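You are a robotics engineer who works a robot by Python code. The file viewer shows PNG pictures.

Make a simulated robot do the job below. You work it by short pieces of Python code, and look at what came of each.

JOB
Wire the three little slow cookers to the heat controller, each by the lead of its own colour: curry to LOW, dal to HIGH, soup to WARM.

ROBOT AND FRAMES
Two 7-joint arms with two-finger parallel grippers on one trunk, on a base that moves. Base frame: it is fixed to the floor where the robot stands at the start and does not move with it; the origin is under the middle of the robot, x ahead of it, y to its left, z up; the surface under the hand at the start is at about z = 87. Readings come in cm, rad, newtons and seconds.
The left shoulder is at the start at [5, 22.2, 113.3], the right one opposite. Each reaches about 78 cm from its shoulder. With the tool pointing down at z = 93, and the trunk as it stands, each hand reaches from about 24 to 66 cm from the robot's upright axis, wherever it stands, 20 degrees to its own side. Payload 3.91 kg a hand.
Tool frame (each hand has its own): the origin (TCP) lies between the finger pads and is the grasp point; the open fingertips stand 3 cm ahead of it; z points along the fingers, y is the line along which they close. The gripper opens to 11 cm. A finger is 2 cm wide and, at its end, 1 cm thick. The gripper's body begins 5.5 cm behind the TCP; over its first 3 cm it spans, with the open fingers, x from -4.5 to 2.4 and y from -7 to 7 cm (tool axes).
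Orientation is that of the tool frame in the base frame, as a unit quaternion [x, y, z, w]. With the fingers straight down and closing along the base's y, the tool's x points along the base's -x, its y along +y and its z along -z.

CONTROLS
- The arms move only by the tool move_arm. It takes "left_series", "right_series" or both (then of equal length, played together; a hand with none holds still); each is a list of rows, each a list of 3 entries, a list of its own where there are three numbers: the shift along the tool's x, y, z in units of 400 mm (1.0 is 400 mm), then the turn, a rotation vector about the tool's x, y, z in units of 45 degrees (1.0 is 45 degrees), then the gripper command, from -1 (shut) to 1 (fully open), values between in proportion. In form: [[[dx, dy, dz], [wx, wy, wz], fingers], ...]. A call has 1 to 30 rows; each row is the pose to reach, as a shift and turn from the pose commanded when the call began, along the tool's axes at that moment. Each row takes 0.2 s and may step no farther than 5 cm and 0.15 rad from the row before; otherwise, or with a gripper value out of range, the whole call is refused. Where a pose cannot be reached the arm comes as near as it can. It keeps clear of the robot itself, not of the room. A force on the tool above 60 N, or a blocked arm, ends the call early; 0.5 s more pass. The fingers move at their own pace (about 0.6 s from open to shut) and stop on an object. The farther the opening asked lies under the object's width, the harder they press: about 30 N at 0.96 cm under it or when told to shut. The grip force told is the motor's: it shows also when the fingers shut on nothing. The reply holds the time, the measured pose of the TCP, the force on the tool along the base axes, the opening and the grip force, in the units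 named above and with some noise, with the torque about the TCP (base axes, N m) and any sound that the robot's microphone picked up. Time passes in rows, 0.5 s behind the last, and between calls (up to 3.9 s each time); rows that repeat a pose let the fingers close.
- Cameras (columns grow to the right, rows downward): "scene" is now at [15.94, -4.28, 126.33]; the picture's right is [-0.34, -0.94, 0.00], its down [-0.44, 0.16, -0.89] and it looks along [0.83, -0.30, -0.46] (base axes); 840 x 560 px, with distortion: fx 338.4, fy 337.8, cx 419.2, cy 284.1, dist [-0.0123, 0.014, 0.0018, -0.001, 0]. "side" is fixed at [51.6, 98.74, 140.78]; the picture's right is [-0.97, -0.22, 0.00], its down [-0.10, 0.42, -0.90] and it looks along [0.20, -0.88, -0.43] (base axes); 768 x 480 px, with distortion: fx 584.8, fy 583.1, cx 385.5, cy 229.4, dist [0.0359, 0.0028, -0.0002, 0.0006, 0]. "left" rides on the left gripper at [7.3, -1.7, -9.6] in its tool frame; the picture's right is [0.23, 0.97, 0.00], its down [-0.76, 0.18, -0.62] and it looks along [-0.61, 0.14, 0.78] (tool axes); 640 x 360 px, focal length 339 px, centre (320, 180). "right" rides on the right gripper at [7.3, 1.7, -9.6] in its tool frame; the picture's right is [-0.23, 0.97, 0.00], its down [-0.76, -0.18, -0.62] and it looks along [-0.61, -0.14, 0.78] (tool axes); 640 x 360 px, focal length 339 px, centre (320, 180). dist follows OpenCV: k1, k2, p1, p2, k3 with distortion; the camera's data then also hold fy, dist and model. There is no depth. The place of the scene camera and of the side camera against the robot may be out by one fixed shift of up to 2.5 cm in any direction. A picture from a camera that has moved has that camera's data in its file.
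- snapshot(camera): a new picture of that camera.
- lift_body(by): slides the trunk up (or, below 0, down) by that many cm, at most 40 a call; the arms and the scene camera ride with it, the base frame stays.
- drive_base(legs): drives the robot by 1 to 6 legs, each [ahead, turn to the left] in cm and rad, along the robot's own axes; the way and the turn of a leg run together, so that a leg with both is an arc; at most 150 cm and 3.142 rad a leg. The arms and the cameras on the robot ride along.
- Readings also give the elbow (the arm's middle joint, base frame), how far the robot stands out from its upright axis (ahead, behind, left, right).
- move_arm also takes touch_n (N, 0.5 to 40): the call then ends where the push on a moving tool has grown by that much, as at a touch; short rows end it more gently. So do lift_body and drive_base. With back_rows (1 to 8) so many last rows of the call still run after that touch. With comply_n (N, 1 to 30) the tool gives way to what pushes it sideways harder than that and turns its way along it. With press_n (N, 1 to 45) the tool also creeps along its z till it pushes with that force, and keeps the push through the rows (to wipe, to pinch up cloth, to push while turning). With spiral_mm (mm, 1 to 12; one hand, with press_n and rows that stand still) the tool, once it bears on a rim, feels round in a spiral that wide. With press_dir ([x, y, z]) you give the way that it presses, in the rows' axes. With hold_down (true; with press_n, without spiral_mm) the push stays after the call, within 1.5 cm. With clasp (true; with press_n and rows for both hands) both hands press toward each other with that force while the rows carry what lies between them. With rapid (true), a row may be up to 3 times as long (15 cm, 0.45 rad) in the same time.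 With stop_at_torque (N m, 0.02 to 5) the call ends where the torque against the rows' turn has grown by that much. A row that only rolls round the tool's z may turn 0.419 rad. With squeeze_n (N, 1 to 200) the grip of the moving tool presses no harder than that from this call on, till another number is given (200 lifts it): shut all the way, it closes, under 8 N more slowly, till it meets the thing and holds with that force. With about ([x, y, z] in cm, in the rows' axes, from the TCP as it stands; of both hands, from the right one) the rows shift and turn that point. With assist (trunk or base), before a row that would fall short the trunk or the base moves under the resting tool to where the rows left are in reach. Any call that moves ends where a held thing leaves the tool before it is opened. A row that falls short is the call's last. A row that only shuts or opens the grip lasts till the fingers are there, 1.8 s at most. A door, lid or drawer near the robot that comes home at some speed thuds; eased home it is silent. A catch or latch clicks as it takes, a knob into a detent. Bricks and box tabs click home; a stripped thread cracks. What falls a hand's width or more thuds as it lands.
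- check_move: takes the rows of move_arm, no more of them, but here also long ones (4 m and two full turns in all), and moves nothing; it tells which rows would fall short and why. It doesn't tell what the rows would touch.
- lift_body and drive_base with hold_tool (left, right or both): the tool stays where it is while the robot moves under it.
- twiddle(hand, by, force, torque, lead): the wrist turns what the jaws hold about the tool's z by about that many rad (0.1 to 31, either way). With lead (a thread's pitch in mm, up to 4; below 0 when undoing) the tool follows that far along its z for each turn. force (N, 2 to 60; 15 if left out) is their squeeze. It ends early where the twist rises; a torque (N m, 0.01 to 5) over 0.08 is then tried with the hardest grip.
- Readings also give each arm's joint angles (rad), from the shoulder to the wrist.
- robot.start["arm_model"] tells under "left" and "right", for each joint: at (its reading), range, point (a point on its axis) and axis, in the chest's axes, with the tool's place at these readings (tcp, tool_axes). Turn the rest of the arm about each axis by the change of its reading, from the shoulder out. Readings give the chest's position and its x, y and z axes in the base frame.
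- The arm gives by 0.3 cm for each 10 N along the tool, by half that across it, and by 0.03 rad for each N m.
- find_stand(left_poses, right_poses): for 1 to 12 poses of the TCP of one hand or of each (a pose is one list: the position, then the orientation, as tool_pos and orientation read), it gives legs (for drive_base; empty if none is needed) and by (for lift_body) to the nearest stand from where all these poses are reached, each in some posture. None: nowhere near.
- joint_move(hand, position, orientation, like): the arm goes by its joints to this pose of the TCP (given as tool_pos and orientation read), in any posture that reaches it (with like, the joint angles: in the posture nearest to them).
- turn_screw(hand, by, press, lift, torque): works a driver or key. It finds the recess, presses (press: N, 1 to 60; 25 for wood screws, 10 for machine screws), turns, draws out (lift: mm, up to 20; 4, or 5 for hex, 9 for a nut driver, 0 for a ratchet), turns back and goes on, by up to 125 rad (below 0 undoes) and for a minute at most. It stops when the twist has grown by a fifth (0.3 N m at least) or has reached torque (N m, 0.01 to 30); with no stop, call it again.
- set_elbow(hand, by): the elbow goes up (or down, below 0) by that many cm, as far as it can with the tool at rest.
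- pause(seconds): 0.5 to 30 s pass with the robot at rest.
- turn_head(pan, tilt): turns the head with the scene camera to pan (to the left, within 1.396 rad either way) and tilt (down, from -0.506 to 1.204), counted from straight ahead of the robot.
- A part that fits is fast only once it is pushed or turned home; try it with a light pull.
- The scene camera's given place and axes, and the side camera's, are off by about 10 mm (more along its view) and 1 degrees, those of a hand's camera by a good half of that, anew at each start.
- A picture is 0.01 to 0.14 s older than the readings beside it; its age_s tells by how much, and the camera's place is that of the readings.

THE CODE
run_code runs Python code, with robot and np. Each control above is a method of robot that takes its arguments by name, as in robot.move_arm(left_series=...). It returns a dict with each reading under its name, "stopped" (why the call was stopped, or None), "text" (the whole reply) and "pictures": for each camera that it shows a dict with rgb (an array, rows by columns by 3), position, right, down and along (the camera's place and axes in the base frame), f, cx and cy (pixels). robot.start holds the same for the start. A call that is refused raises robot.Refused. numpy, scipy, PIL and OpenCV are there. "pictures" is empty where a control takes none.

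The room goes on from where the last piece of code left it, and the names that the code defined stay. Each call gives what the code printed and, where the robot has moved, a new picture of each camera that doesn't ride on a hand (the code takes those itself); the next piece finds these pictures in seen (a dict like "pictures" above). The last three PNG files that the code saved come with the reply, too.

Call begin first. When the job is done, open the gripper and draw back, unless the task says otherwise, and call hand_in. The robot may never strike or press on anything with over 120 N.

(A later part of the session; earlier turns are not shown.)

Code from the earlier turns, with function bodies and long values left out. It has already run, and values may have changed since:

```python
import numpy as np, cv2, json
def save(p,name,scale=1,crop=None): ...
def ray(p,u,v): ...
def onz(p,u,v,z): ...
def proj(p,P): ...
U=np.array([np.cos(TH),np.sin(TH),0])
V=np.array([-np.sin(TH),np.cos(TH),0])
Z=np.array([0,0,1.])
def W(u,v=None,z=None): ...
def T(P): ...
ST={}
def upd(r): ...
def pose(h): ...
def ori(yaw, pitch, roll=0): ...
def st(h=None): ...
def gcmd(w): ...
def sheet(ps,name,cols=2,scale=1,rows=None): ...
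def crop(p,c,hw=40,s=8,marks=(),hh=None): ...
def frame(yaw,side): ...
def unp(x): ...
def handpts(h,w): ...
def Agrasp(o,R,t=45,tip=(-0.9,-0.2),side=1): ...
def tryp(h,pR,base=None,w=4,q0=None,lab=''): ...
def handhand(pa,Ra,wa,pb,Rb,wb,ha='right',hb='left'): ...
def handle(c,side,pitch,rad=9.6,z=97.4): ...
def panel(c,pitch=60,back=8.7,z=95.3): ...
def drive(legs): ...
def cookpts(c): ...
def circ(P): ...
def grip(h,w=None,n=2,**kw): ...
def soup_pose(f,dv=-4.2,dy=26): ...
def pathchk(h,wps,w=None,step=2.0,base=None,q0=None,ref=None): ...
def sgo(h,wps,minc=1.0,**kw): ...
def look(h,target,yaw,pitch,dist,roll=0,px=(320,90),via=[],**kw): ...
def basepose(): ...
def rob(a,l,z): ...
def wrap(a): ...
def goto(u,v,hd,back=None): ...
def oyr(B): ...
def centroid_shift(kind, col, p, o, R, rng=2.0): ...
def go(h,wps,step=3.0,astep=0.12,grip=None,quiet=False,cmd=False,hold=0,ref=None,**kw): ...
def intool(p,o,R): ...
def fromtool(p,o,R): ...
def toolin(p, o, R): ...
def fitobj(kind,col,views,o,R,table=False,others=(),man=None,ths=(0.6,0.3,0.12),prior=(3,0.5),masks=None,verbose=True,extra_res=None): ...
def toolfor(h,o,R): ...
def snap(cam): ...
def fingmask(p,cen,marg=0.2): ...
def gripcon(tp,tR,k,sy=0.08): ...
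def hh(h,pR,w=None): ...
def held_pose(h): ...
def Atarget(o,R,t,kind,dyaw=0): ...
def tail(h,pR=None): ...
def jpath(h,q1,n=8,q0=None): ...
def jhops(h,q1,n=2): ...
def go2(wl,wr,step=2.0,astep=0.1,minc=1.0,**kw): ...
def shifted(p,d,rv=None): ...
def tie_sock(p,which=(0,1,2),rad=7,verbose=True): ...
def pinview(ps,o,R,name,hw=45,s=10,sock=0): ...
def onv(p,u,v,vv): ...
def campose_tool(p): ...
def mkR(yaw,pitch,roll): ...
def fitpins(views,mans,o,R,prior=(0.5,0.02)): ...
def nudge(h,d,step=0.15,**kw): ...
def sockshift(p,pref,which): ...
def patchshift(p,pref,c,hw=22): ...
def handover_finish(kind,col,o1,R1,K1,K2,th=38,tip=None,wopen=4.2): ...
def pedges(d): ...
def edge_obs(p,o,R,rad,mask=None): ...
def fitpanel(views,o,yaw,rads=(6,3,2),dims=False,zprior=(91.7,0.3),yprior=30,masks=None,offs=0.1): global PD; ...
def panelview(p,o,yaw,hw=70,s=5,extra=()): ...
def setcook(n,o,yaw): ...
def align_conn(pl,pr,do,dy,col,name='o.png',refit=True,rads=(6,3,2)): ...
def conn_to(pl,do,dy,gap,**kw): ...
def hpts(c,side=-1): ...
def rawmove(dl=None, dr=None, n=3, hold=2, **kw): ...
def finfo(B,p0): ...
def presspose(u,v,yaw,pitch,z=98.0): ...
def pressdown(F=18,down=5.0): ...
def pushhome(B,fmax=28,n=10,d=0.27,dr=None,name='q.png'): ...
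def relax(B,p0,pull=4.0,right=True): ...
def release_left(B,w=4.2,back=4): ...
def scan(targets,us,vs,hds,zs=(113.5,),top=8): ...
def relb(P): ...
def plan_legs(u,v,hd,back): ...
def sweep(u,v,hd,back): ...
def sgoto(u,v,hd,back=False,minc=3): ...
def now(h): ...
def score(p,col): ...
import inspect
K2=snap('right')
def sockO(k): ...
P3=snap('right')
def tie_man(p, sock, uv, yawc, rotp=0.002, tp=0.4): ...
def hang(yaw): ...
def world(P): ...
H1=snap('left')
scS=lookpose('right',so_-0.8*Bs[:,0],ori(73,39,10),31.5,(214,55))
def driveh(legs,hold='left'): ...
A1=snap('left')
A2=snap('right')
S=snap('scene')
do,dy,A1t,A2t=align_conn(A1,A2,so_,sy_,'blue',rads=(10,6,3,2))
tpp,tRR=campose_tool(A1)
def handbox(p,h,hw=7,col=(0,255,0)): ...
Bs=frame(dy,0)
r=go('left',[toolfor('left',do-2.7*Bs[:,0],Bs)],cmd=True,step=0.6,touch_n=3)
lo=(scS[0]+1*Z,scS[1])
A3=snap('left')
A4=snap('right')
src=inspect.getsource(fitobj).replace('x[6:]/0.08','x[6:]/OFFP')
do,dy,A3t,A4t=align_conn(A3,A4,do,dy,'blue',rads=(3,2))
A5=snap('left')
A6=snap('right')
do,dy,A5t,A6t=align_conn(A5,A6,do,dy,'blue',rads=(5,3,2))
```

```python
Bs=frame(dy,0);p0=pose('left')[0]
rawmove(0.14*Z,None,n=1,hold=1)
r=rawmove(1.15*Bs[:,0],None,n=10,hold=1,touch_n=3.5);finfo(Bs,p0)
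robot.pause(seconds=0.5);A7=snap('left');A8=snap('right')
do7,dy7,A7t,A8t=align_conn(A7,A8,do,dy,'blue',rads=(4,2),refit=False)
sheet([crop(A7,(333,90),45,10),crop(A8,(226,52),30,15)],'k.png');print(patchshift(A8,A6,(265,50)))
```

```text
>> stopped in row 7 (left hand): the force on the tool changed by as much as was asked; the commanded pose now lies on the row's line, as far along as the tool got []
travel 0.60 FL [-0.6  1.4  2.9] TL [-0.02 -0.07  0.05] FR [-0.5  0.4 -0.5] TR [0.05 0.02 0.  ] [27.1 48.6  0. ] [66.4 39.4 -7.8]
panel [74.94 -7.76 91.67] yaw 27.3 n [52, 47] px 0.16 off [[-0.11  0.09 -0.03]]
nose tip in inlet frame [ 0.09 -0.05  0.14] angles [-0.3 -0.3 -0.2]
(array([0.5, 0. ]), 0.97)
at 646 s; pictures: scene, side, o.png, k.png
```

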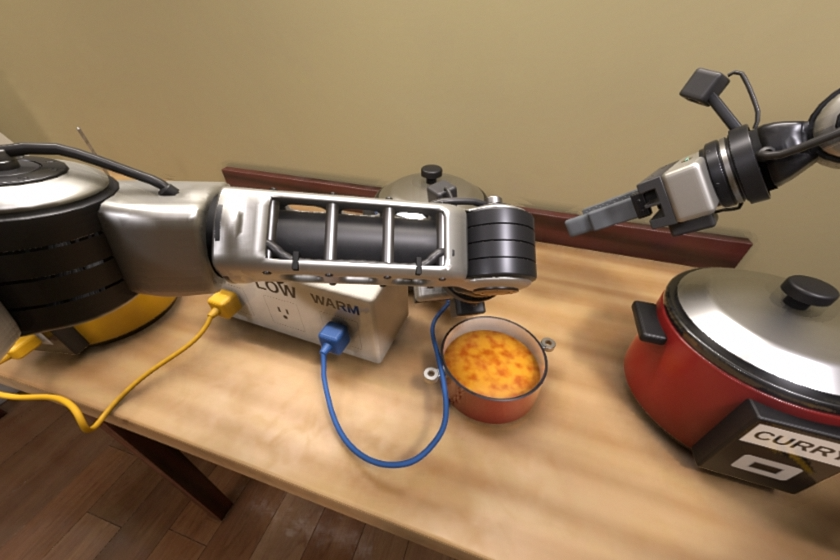

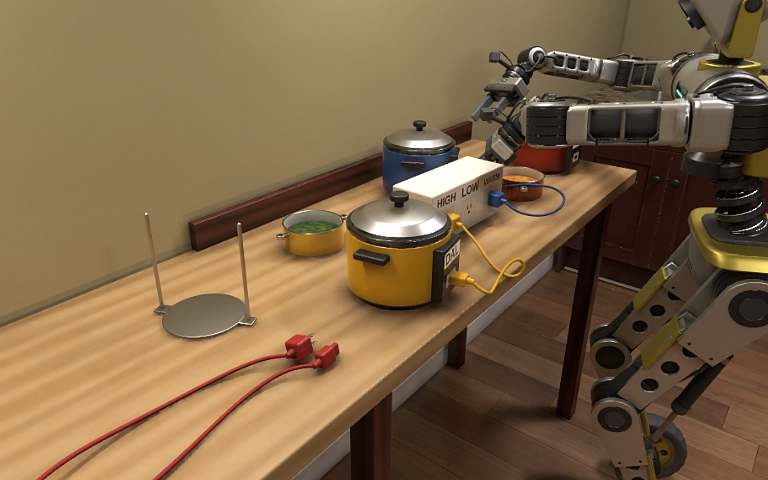

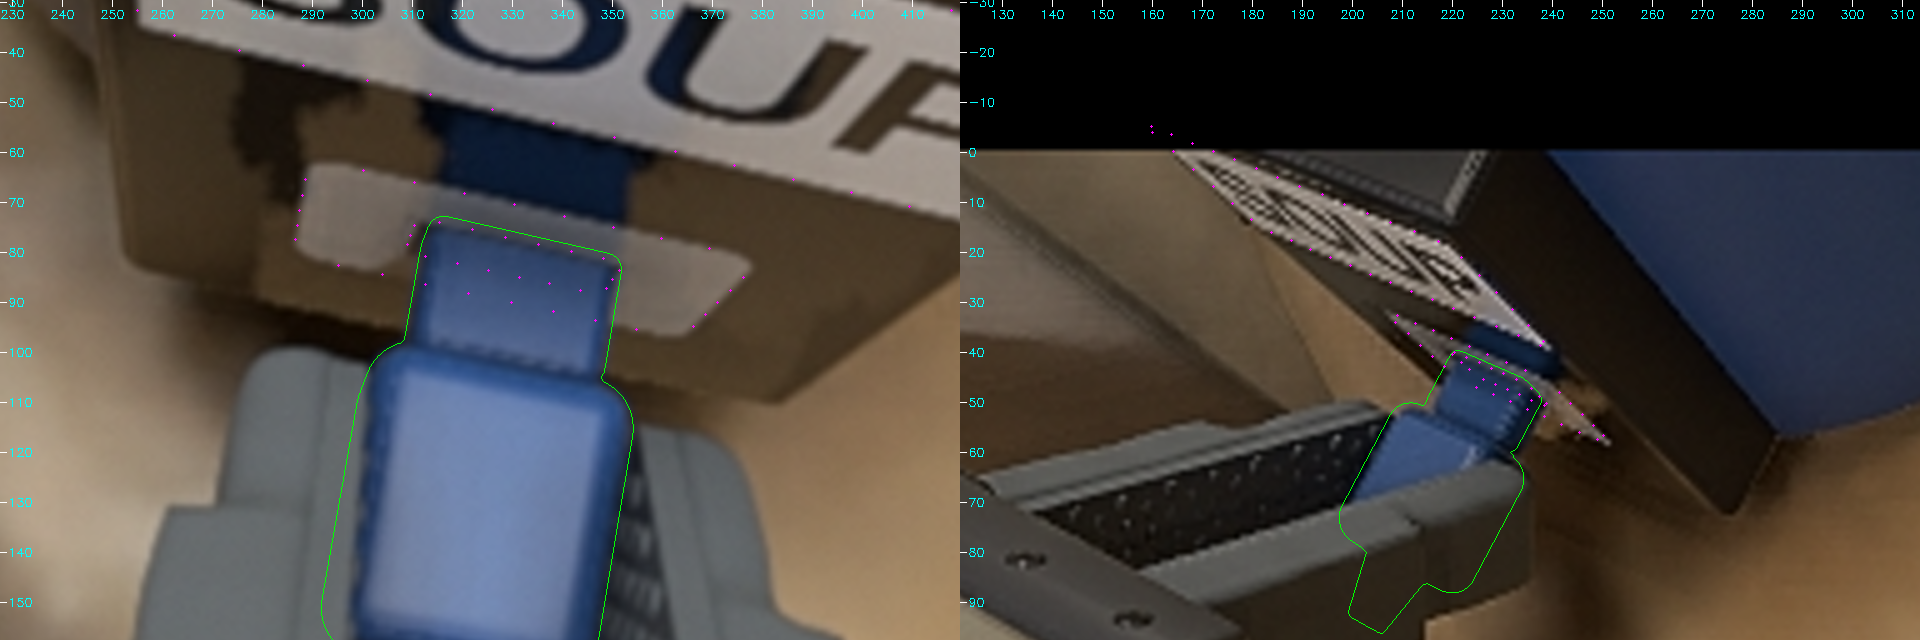

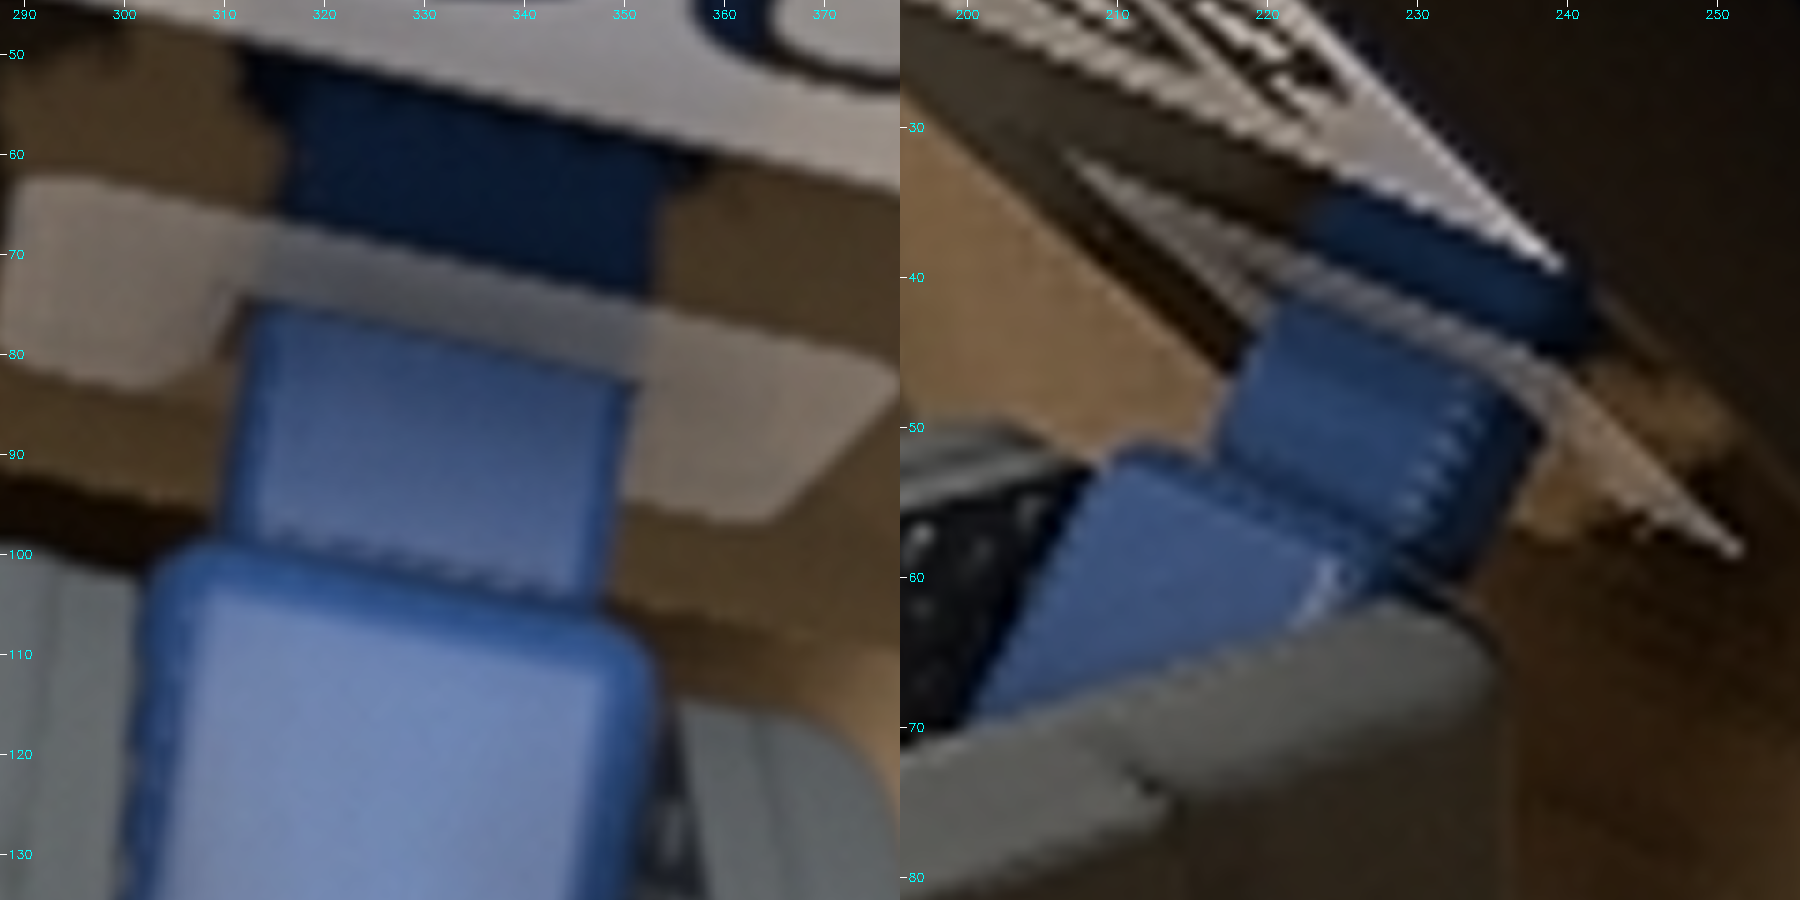

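```python
upd(robot.pause(seconds=1.0));finfo(Bs,p0)
for i in range(6):
    f=Bs.T@ST['left_contact_force'];lat=np.clip(f[1:]*0.015,-0.05,0.05)
    r=rawmove(Bs@np.r_[0.12,lat],None,n=2,hold=3);finfo(Bs,p0)
    if -Bs[:,0]@ST['left_contact_force']>5.5: break
A7=snap('left');A8=snap('right')
do7,dy7,A7t,A8t=align_conn(A7,A8,do,dy,'blue',rads=(4,2),refit=False)
sheet([crop(A7,(333,90),45,10),crop(A8,(226,52),30,15)],'k.png');print(patchshift(A8,A6,(265,50)))
```

```text
travel 0.59 FL [0.5 0.3 2.2] TL [-0.02 -0.09 -0.02] FR [-0.9  0.1  0.2] TR [-0.02  0.   -0.01] [27.1 48.5  0. ] [66.4 39.4 -7.8]
travel 0.60 FL [-1.2 -0.3  3.1] TL [-0.   -0.12  0.02] FR [-0.2 -0.2  0.1] TR [-0.   -0.03 -0.02] [27.2 48.6 -0. ] [66.4 39.4 -7.8]
travel 0.65 FL [-2.4 -0.   4. ] TL [ 0.01 -0.05 -0.03] FR [-0.9 -0.4 -0.6] TR [-0.01  0.    0.  ] [27.2 48.6  0.1] [66.4 39.4 -7.8]
travel 0.83 FL [-4.2 -0.7  1.7] TL [-0.02 -0.05 -0.01] FR [-0.4 -0.3 -0.5] TR [-0.04 -0.01 -0.01] [27.1 48.6  0. ] [66.3 39.4 -7.7]
travel 0.72 FL [-5.4 -1.1  1.2] TL [ 0.    0.02 -0.01] FR [-0.3  0.1  0.1] TR [ 0.02 -0.    0.  ] [27.  48.9  0.1] [66.3 39.4 -7.7]
travel 1.08 FL [-4.   1.1  0.7] TL [-0.01  0.03  0.04] FR [-0.2 -0.6 -0.6] TR [ 0.    0.   -0.03] [27.2 48.9  0.1] [66.4 39.4 -7.8]
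travel 1.08 FL [-3.8  1.6  0.2] TL [0.05 0.05 0.03] FR [ 0.5 -0.9  0.2] TR [-0.04 -0.02  0.02] [27.2 48.9  0.1] [66.4 39.4 -7.8]
panel [74.85 -7.85 91.65] yaw 27.3 n [54, 48] px 0.15 off [[-0.23  0.05 -0.08]]
nose tip in inlet frame [0.53 0.01 0.15] angles [-0.1  0.2  0. ]
(array([ 0.75, -0.25]), 0.94)
at 654 s; pictures: scene, side, o.png, k.png
```

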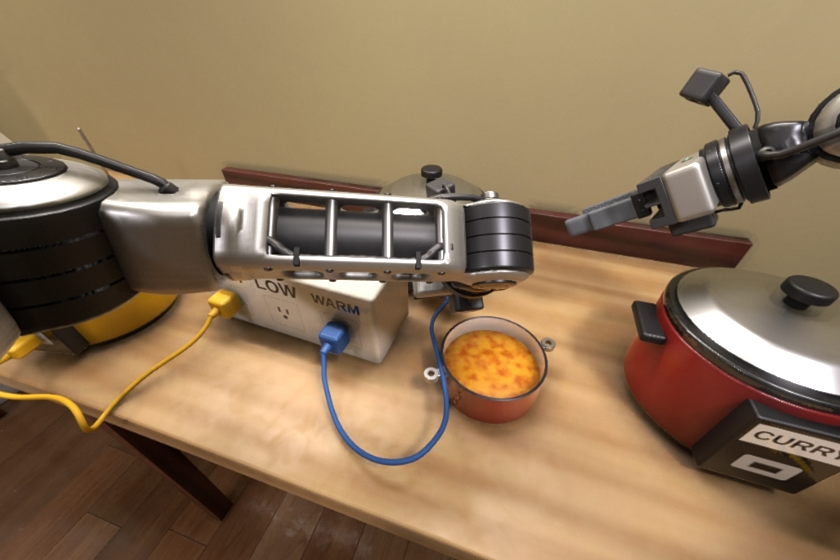

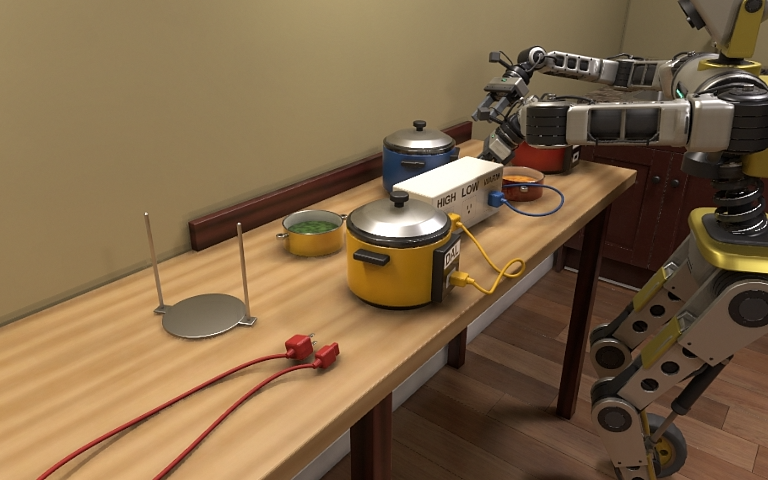

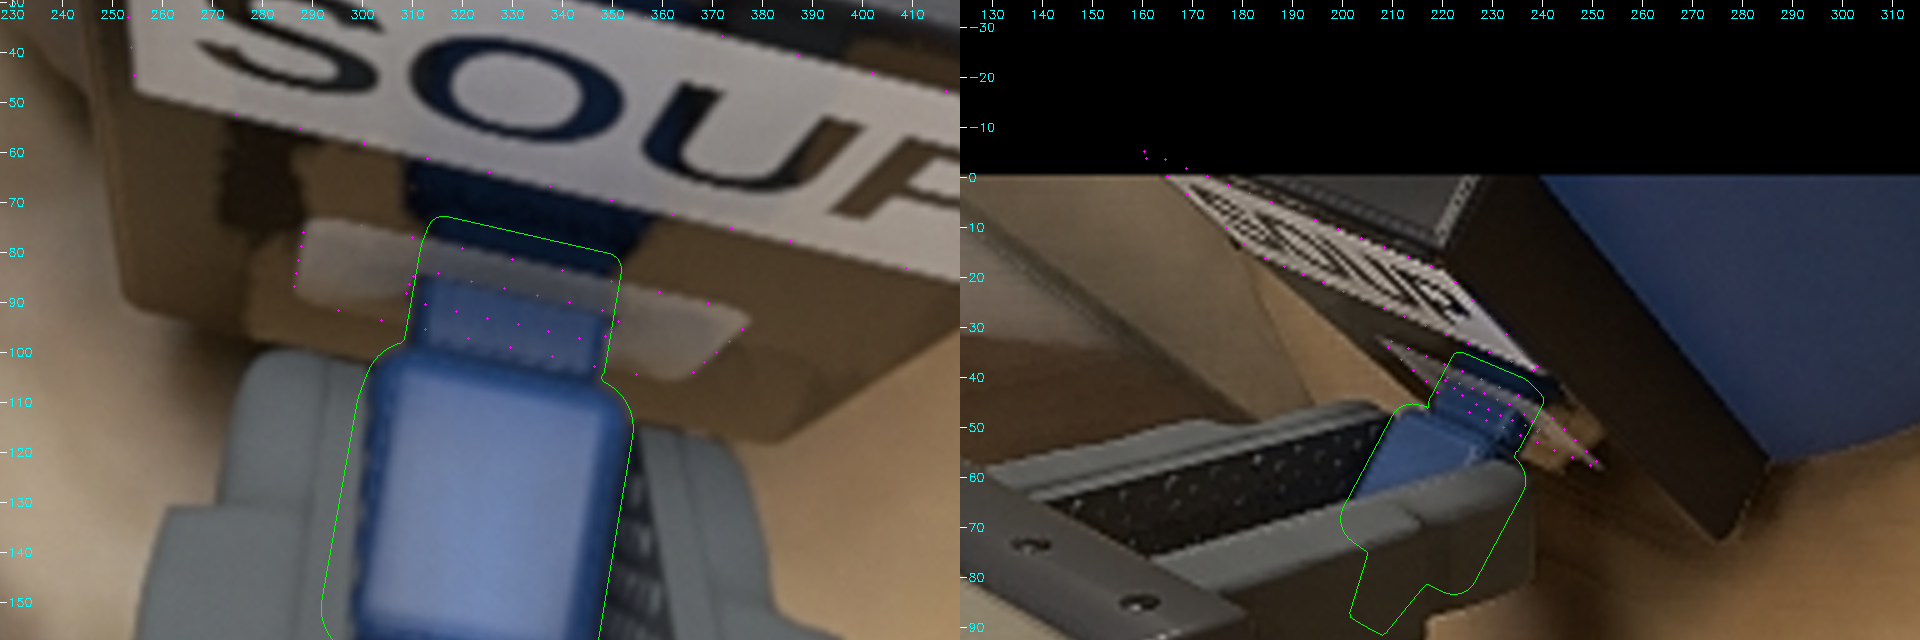

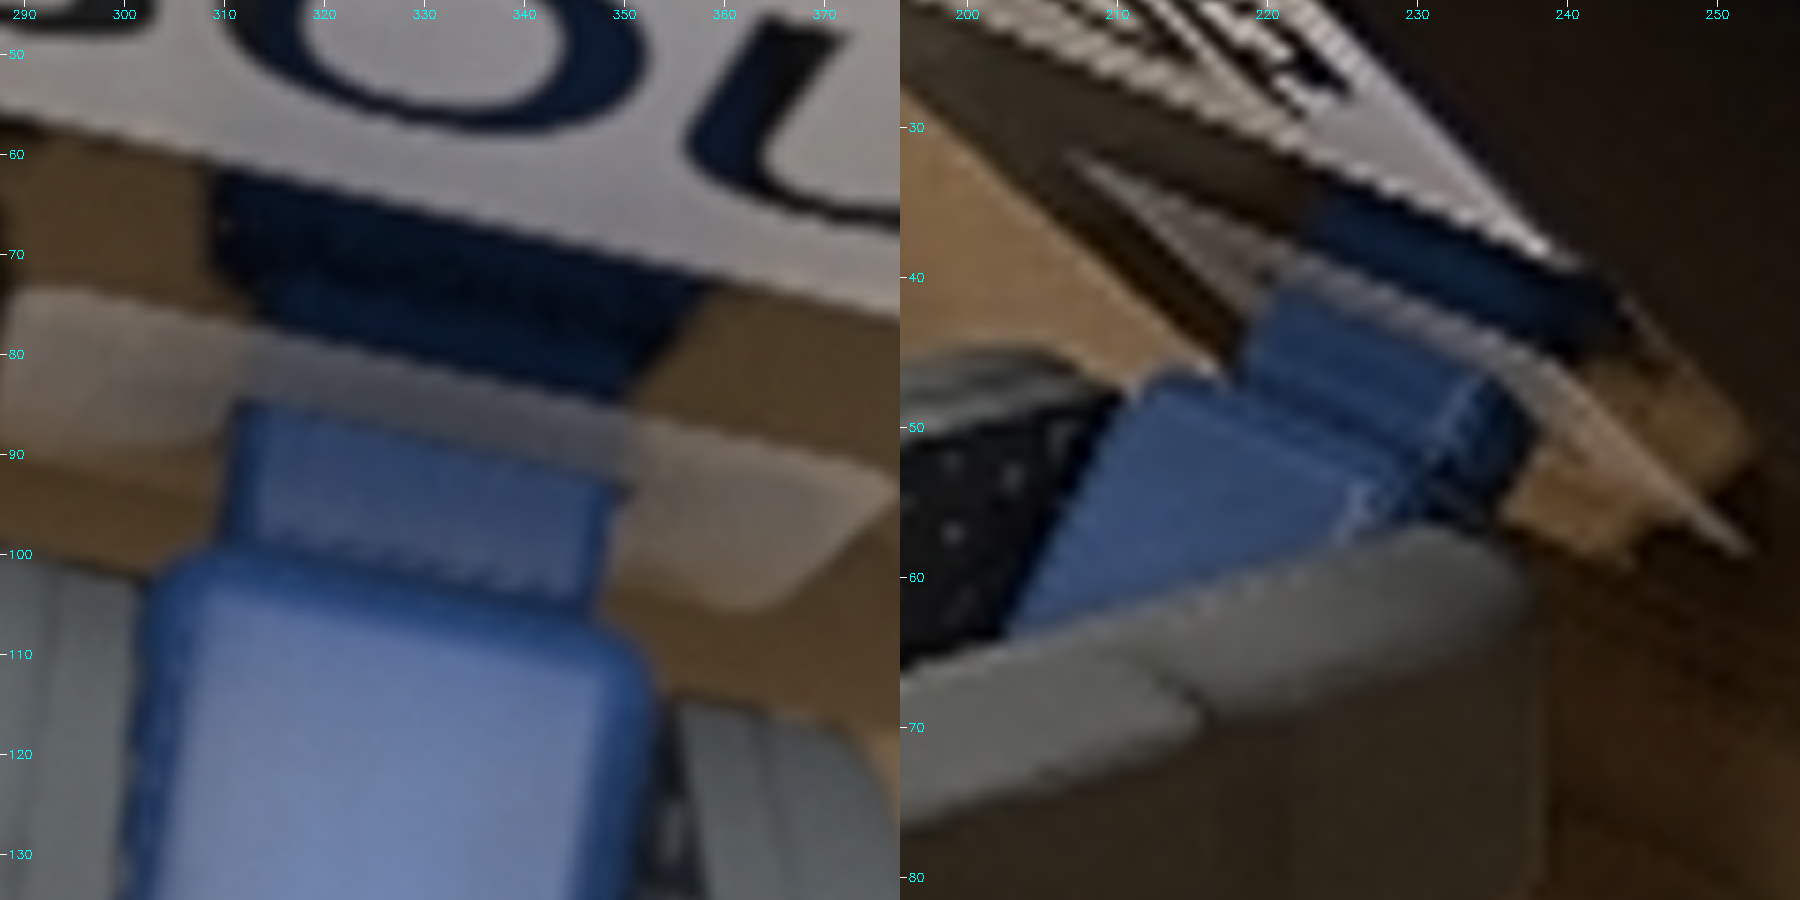

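```python
hp=do+9.8*Bs[:,0]-9.6*Bs[:,1];print(T(hp))
prS=presspose(*T(hp)[:2],92,52,z=97.6);pre=(prS[0]-3*prS[1][:,2]+2*Z,prS[1])
p,R=pose('right');wps=[(p+3*Z+3*U,R),pre];print([hh('right',w_) for w_ in wps])
pathchk('right',wps+[prS],w=0.3)
sgo('right',wps,step=1.5,grip=gcmd(3));now('right');st('left')
robot.pause(seconds=0.5);A9=snap('right');S=snap('scene')
Hm=np.array([do+(9.8+a)*Bs[:,0]-b*Bs[:,1]+Z*(97.6-do[2]) for a in(-2.75,2.75) for b in(8.3,10.4)])
save(crop(A9,(320,90),130,4,proj(A9,Hm),hh=90),'c.png')
```

```text
[ 87.914 -11.791  91.595]
[(np.float64(8.57), np.float64(8.44)), (np.float64(11.57), np.float64(10.86))]
path right err 0.00 margin 0.59 [(-0.7, 'soup:fin'), (3.0, 'curry:fore'), (3.0, 'curry:upper'), (4.6, 'wall:body')] qend [ 1.52  0.38 -1.39  0.62 -1.16  1.28 -1.08]
path right err 0.00 margin 0.62 [(2.8, 'soup:fin'), (4.6, 'wall:body'), (4.7, 'curry:fore'), (5.0, 'curry:upper')] qend [ 1.6   0.43 -1.42  0.66 -1.11  1.35 -1.05]
right uvz [ 88.1  -15.64 104.98] ypr [91.9 52.  -0.1] F [ 0.1 -0.3  0.3] Tq [-0.02  0.   -0.03] w 2.96 g 0.1 q [ 1.51  0.41 -1.12  0.66 -1.38  1.44 -1.02] elb [ 64. -41. 114.]
right clear now [(2.9, 'soup:fin'), (3.2, 'curry:fore'), (3.2, 'curry:upper'), (4.5, 'wall:body')]
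left uvz [71.81 -9.48 93.77] ypr [27.2 48.9 -0. ] F [-3.6 -1.6  0.3] Tq [-0.02  0.05  0.08] w 2.28 g 29.7 q [ 1.48  0.02 -1.71  1.48  0.77 -1.47 -1.46] elb [ 46.  10. 112.]
at 657 s; pictures: scene, side, c.png
```

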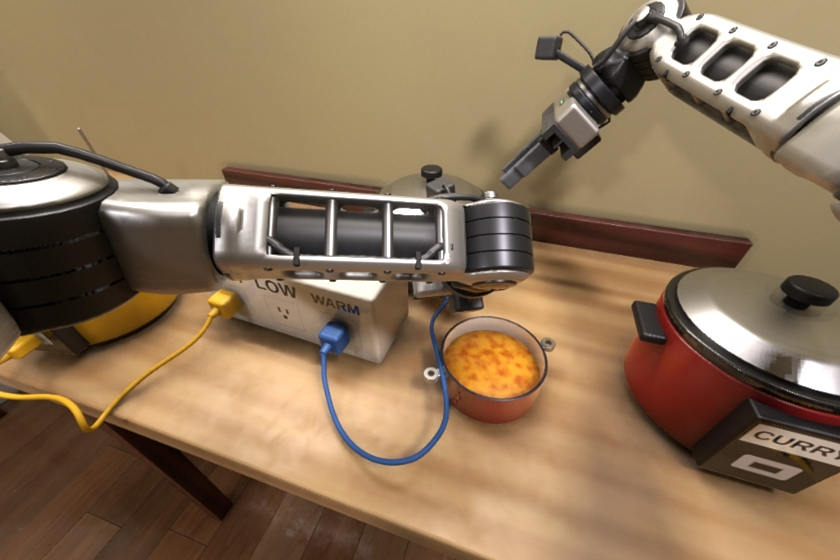

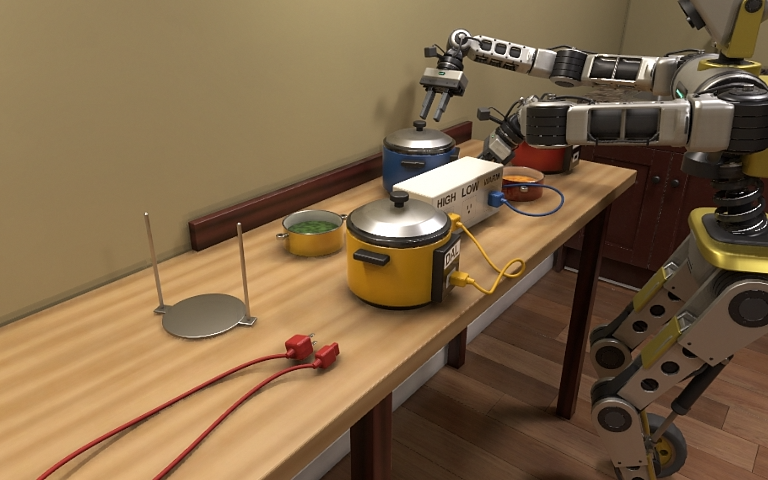

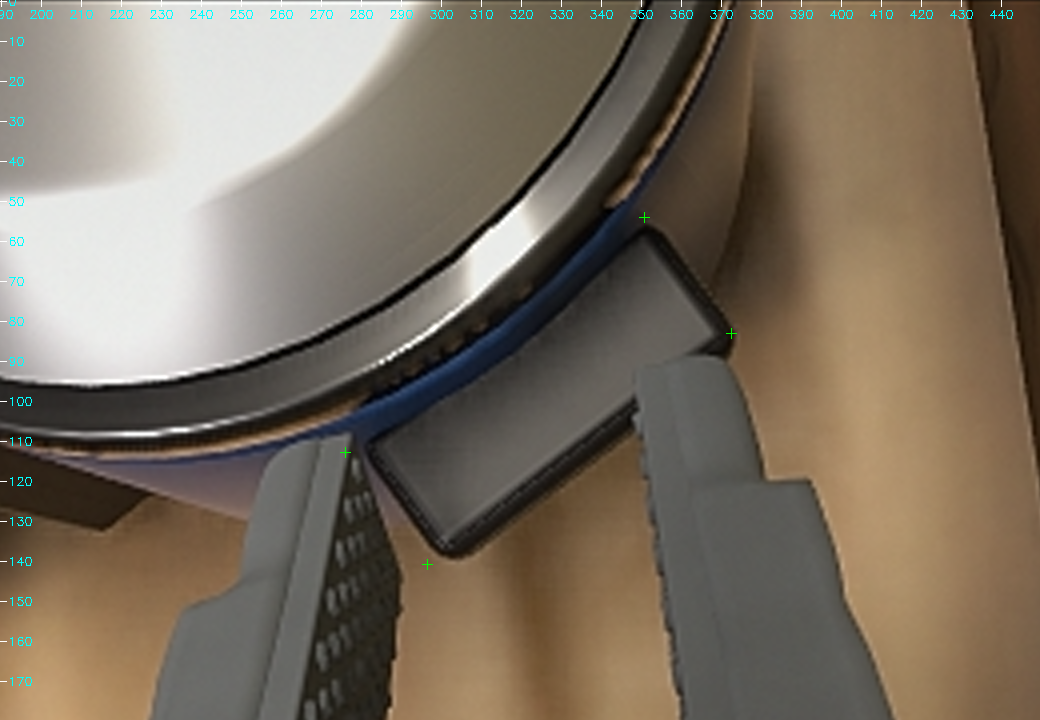

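```python
kc=T(do+9.8*Bs[:,0]);print(kc)
def edgepose(u,v,yaw,pitch,z):
    # lower edge of the shut fingertips at (u,v,z)
    R=ori(yaw,pitch);return W(u,v,z)+R[:,0]*1.0-3*R[:,2],R
pk=edgepose(kc[0],kc[1],72,60,105.5);pre=(pk[0]+3*Z-2.0*pk[1][:,2],pk[1])
p,R=pose('right');wps=[(p+6*Z-1*V,R),pre];print([hh('right',w_) for w_ in wps+[pk]])
pathchk('right',wps+[pk],w=0.3)
sgo('right',wps,step=1.5,grip=gcmd(4));now('right');st('left')
robot.pause(seconds=0.5);A10=snap('right');S=snap('scene')
Hm=np.array([W(kc[0]+1.6*np.cos(a),kc[1]+1.6*np.sin(a),105.5) for a in np.linspace(0,6.28,9)])
save(crop(A10,(320,90),130,4,proj(A10,Hm),hh=90),'c.png')
```

```text
[83.505 -3.263 91.595]
[(np.float64(14.01), np.float64(13.77)), (np.float64(9.54), np.float64(6.77)), (np.float64(8.15), np.float64(3.51))]
path right err 0.00 margin 0.54 [(-0.0, 'soup:fin'), (4.5, 'wall:body'), (5.7, 'curry:fore'), (5.7, 'curry:upper')] qend [ 1.72  0.21 -1.5   0.8  -1.39  1.25 -0.31]
path right err 0.00 margin 0.54 [(4.1, 'soup:fin'), (4.5, 'wall:body'), (5.7, 'curry:fore'), (5.7, 'curry:upper')] qend [ 1.81  0.21 -1.51  0.77 -1.32  1.32 -0.32]
right uvz [ 82.82  -4.71 113.34] ypr [72.1 59.7  0.1] F [-0.6  0.3 -1.6] Tq [0.   0.01 0.  ] w 4.0 g 0.1 q [ 1.72  0.2  -1.25  0.79 -1.56  1.41 -0.3 ] elb [ 63. -35. 120.]
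right clear now [(4.8, 'soup:fin'), (10.1, 'curry:fore'), (10.1, 'curry:upper'), (10.7, 'wall:body')]
left uvz [71.82 -9.47 93.77] ypr [27.2 48.9 -0. ] F [-3.6 -0.7  0.7] Tq [-0.01  0.04  0.05] w 2.28 g 30.2 q [ 1.48  0.02 -1.71  1.48  0.77 -1.47 -1.46] elb [ 46.  10. 112.]
at 661 s; pictures: scene, side, c.png
```

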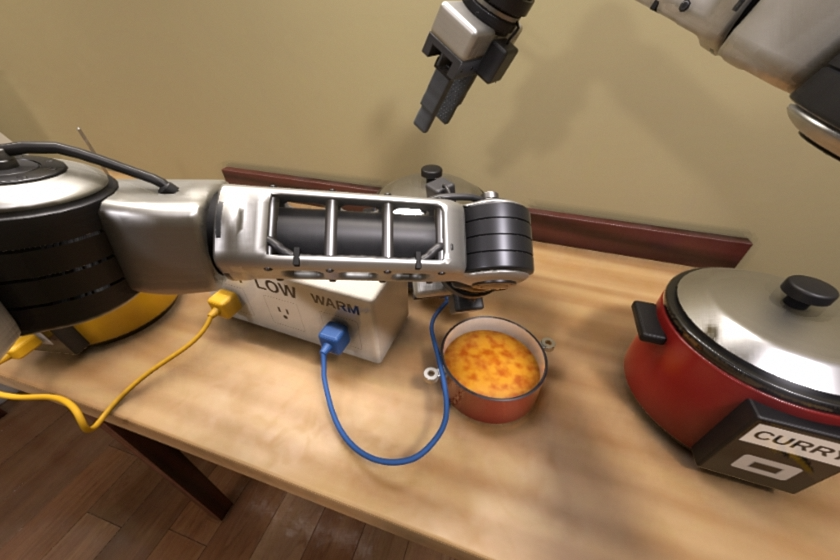

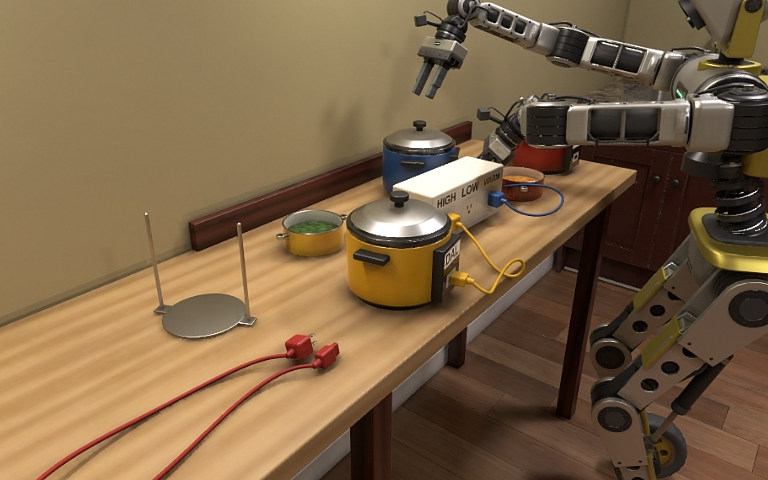

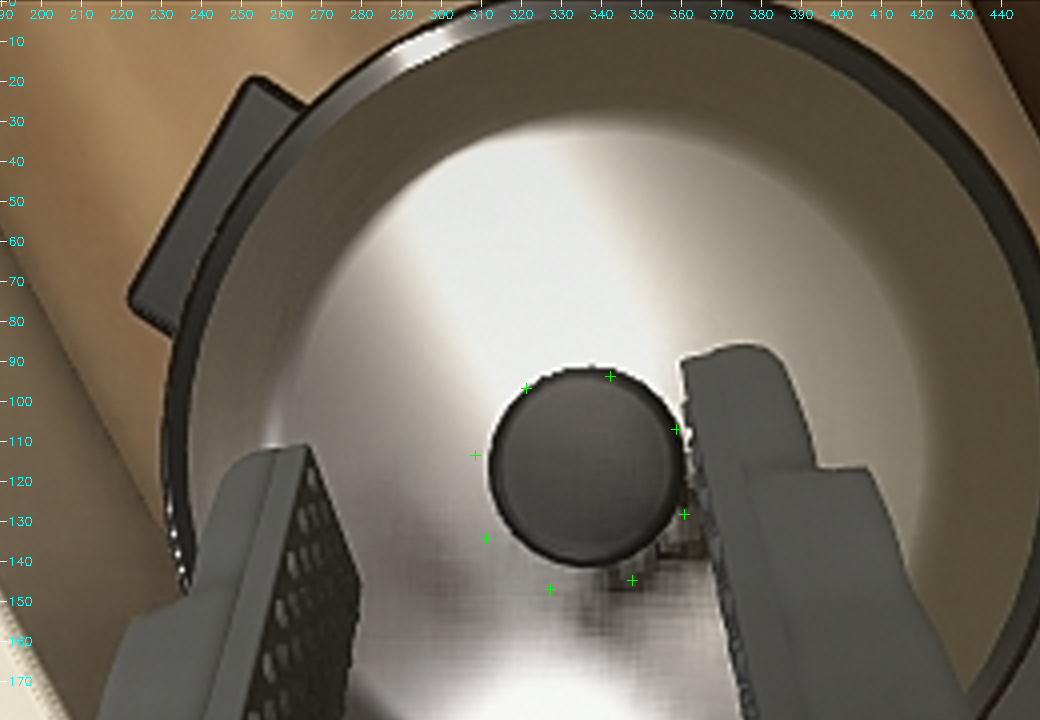

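```python
kc=T(onz(A10,336.3,116.3,105.3));print(kc)
pk=edgepose(kc[0],kc[1],72,60,107.3)
grip('right',0.2,3)
go('right',[pk],ref=campose_tool(A10),step=0.8,touch_n=3)
pressdown(17,3.5);st('left');save(crop(snap('right'),(320,90),130,4,hh=90),'c.png')
```

```text
[ 83.714  -3.085 105.3  ]
right uvz [ 83.64  -3.85 110.33] ypr [71.7 60.1  0.4] F [ 0.4 -1.1  0.4] Tq [-0.04  0.01 -0.02] w 0.02 g 23.3 q [ 1.67  0.17 -1.27  0.74 -1.58  1.36 -0.32] elb [ 62. -34. 119.]
>> stopped in row 12 (right hand): the force on the tool changed by as much as was asked; the commanded pose now lies on the row's line, as far along as the tool got ["stopped in row 12 (right hand): the force on the tool changed by as much as was asked; the commanded pose now lies on the row's line, as far along as the tool got"]
right uvz [ 83.77  -3.84 107.68] ypr [71.7 60.1  0.3] F [ 1.1  0.1 -0.5] Tq [ 0.03 -0.04 -0.03] w 0.02 g 23.8 q [ 1.62  0.19 -1.29  0.79 -1.59  1.32 -0.31] elb [ 63. -34. 118.]
Fz 5.2; Fz 9.4; Fz 13.4; Fz 14.4; Fz 15.9; right uvz [ 83.73  -3.88 107.66] ypr [71.9 59.3  0.6] F [ 0.8  0.4 15.9] Tq [ 0.12 -0.05  0.01] w 0.02 g 23.6 q [ 1.62  0.21 -1.28  0.82 -1.6   1.3  -0.3 ] elb [ 63. -35. 117.]
left uvz [71.82 -9.46 93.77] ypr [27.2 48.8  0.1] F [ 2.   0.4 -1.8] Tq [ 0.01  0.06 -0.03] w 2.28 g 29.6 q [ 1.48  0.02 -1.71  1.48  0.77 -1.47 -1.47] elb [ 46.  10. 112.]
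at 671 s; pictures: scene, side, c.png
```

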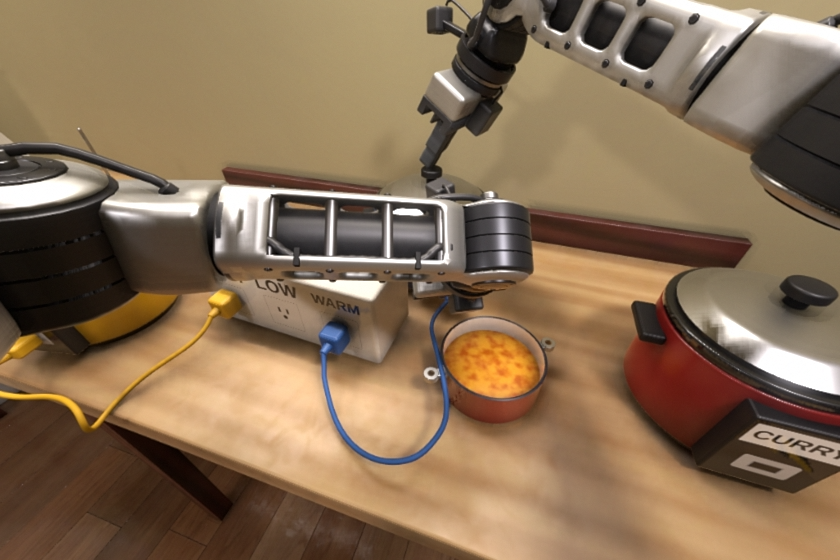

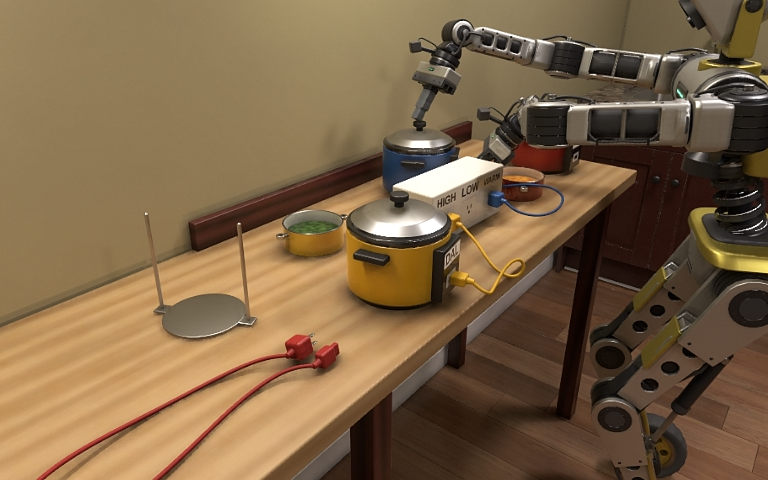

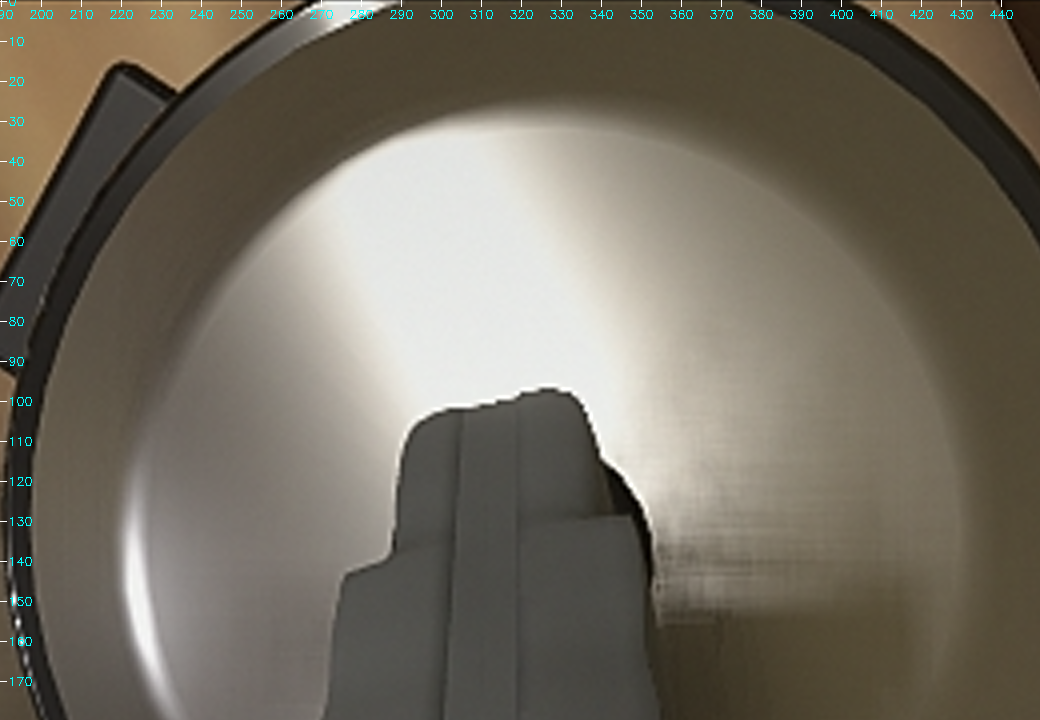

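```python
p0=pushhome(Bs,fmax=22,n=9,d=0.22)
```

```text
travel -0.00 FL [-2.5  1.1  0.8] TL [ 0.04  0.06 -0.02] FR [ 2.5 -0.4 15.7] TR [ 0.09 -0.11  0.02] [27.3 49.   0. ] [71.7 59.1  0.7]
travel -0.06 FL [-5.6  1.8 -0.1] TL [0.02 0.08 0.07] FR [ 2.3 -1.2 15.4] TR [ 0.07 -0.15  0.  ] [27.2 49.1 -0. ] [71.9 59.1  0.8]
travel 0.12 FL [-8.9  3.5  1.4] TL [0.06 0.19 0.08] FR [ 3.4 -0.6 15.3] TR [ 0.08 -0.16 -0.01] [27.3 49.2 -0.1] [71.9 59.1  0.8]
travel 0.17 FL [-10.1   2.   -0.2] TL [0.05 0.28 0.07] FR [ 4.1 -0.3 14.4] TR [ 0.12 -0.17 -0.02] [27.1 49.7 -0.1] [71.8 59.   0.8]
travel 0.28 FL [-15.2   3.8   2. ] TL [0.08 0.34 0.13] FR [ 5.5 -0.3 13.9] TR [ 0.05 -0.19 -0.04] [27.1 49.8 -0.2] [71.7 59.   0.9]
>> None ['heard: snap']
travel 0.65 FL [-10.3   1.   -1.3] TL [0.01 0.3  0.01] FR [ 3.3 -0.1 14.4] TR [ 0.09 -0.15 -0.02] [27.  49.8 -0. ] [71.8 59.1  0.6]
travel 0.71 FL [-13.6   0.6  -0.9] TL [0.05 0.32 0.05] FR [ 3.6 -0.3 13.5] TR [ 0.06 -0.19 -0.01] [27.  49.8 -0. ] [71.8 59.1  0.6]
travel 0.72 FL [-17.5   2.5  -0.3] TL [0.04 0.34 0.15] FR [ 5.8  0.3 13.3] TR [ 0.08 -0.19 -0.03] [27.1 50.1 -0.1] [71.7 59.   0.8]
at 680 s; pictures: scene, side, q.png
```

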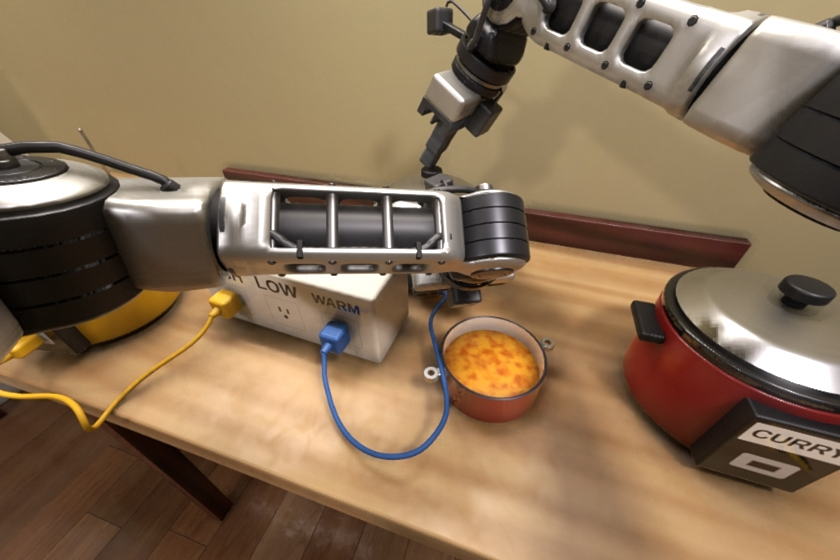

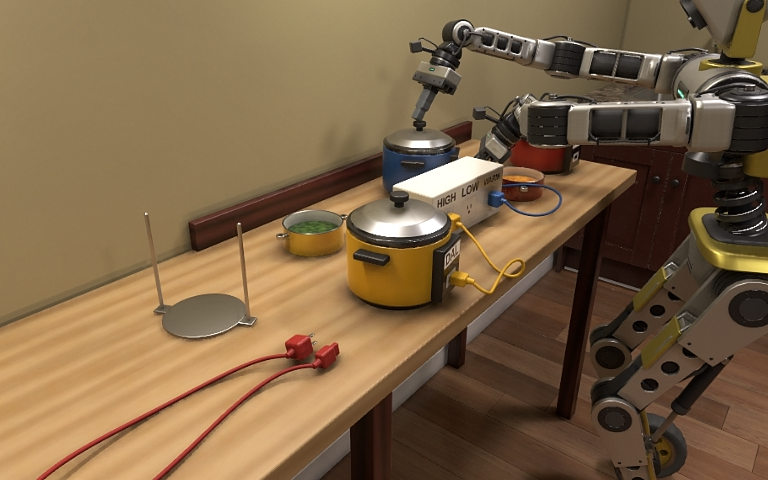

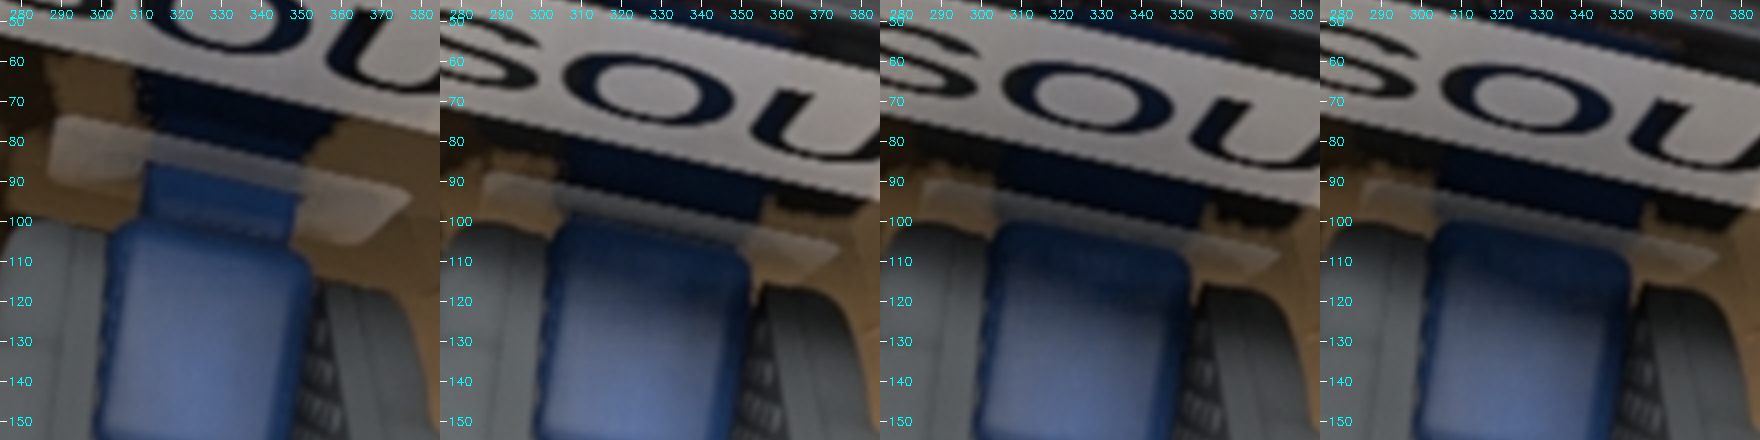

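```python
relax(Bs,p0,pull=4.0,right=False)
release_left(Bs,w=3.8)
p,R=pose('right');go('right',[(p+5*Z,R)],step=1,grip=gcmd(1))
p,R=pose('left');sgo('left',[(p-2*R[:,2]+5*Z,R)],step=1.5)
robot.pause(seconds=0.5);L=snap('left');save(L,'c.png',2)
so2,sy2,_=fitpanel([L],do,dy,rads=(10,5,3),zprior=(91.7,0.1));print(T(so2+9.8*frame(sy2,0)[:,0]))
```

```text
travel 0.70 FL [-9.9 -1.3  0. ] TL [0.03 0.2  0.03] FR [ 4.1  1.4 14.7] TR [ 0.07 -0.14  0.  ] [26.9 49.5  0.1] [71.7 59.   0.8]
travel 0.69 FL [-1.7 -2.6 -1.8] TL [-0.04  0.1  -0.04] FR [ 1.5  0.  16. ] TR [ 0.12 -0.12 -0.01] [27.1 49.1  0. ] [71.8 59.1  0.6]
travel 0.69 FL [ 0.9 -4.1 -1.6] TL [-0.08  0.09 -0.07] FR [ 1.7  0.1 15.7] TR [ 0.11 -0.17 -0.05] [27.  49.1  0.3] [71.8 59.1  0.6]
travel 0.65 FL [ 2.4 -2.7 -0.9] TL [-0.09  0.08 -0.05] FR [ 1.5  0.3 16. ] TR [ 0.05 -0.15 -0.03] [27.2 48.9  0.1] [71.8 59.1  0.6]
travel 0.64 FL [ 3.7 -2.9 -2.3] TL [-0.06  0.01 -0.1 ] FR [ 1.2 -0.8 16.5] TR [ 0.08 -0.07 -0.03] [27.  48.9  0.1] [71.9 59.1  0.5]
left uvz [ 69.91 -10.2   96.77] ypr [27.1 48.9  0.2] F [-0.6 -0.9  0. ] Tq [0.02 0.04 0.02] w 3.78 g 0.0 q [ 1.52  0.04 -1.66  1.58  0.81 -1.55 -1.44] elb [ 47.  10. 114.]
right uvz [ 83.92  -3.75 111.58] ypr [71.8 60.2  0.2] F [-0.  -0.1  0.3] Tq [ 0.02  0.02 -0.03] w 0.99 g 0.1 q [ 1.7   0.15 -1.27  0.69 -1.57  1.38 -0.35] elb [ 62. -33. 120.]
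path left err 0.00 margin 0.42 [(2.8, 'ctrl:fin'), (2.8, 'soup:fin'), (3.9, 'ctrl:body'), (4.9, 'rbowl:fin')] qend [ 1.84  0.02 -1.78  1.63  1.12 -1.47 -1.36]
left uvz [ 68.89 -10.97 103.17] ypr [26.9 48.9  0.1] F [-0.8 -0.2 -0.8] Tq [ 0.03  0.03 -0.04] w 3.78 g 0.2 q [ 1.62  0.04 -1.56  1.63  0.91 -1.66 -1.48] elb [ 46.  10. 117.]
panel [74.73 -7.75 91.94] yaw 27.1 n [63] px 0.22 off []
[83.46  -3.292 91.941]
at 692 s; pictures: scene, side, c.png
```

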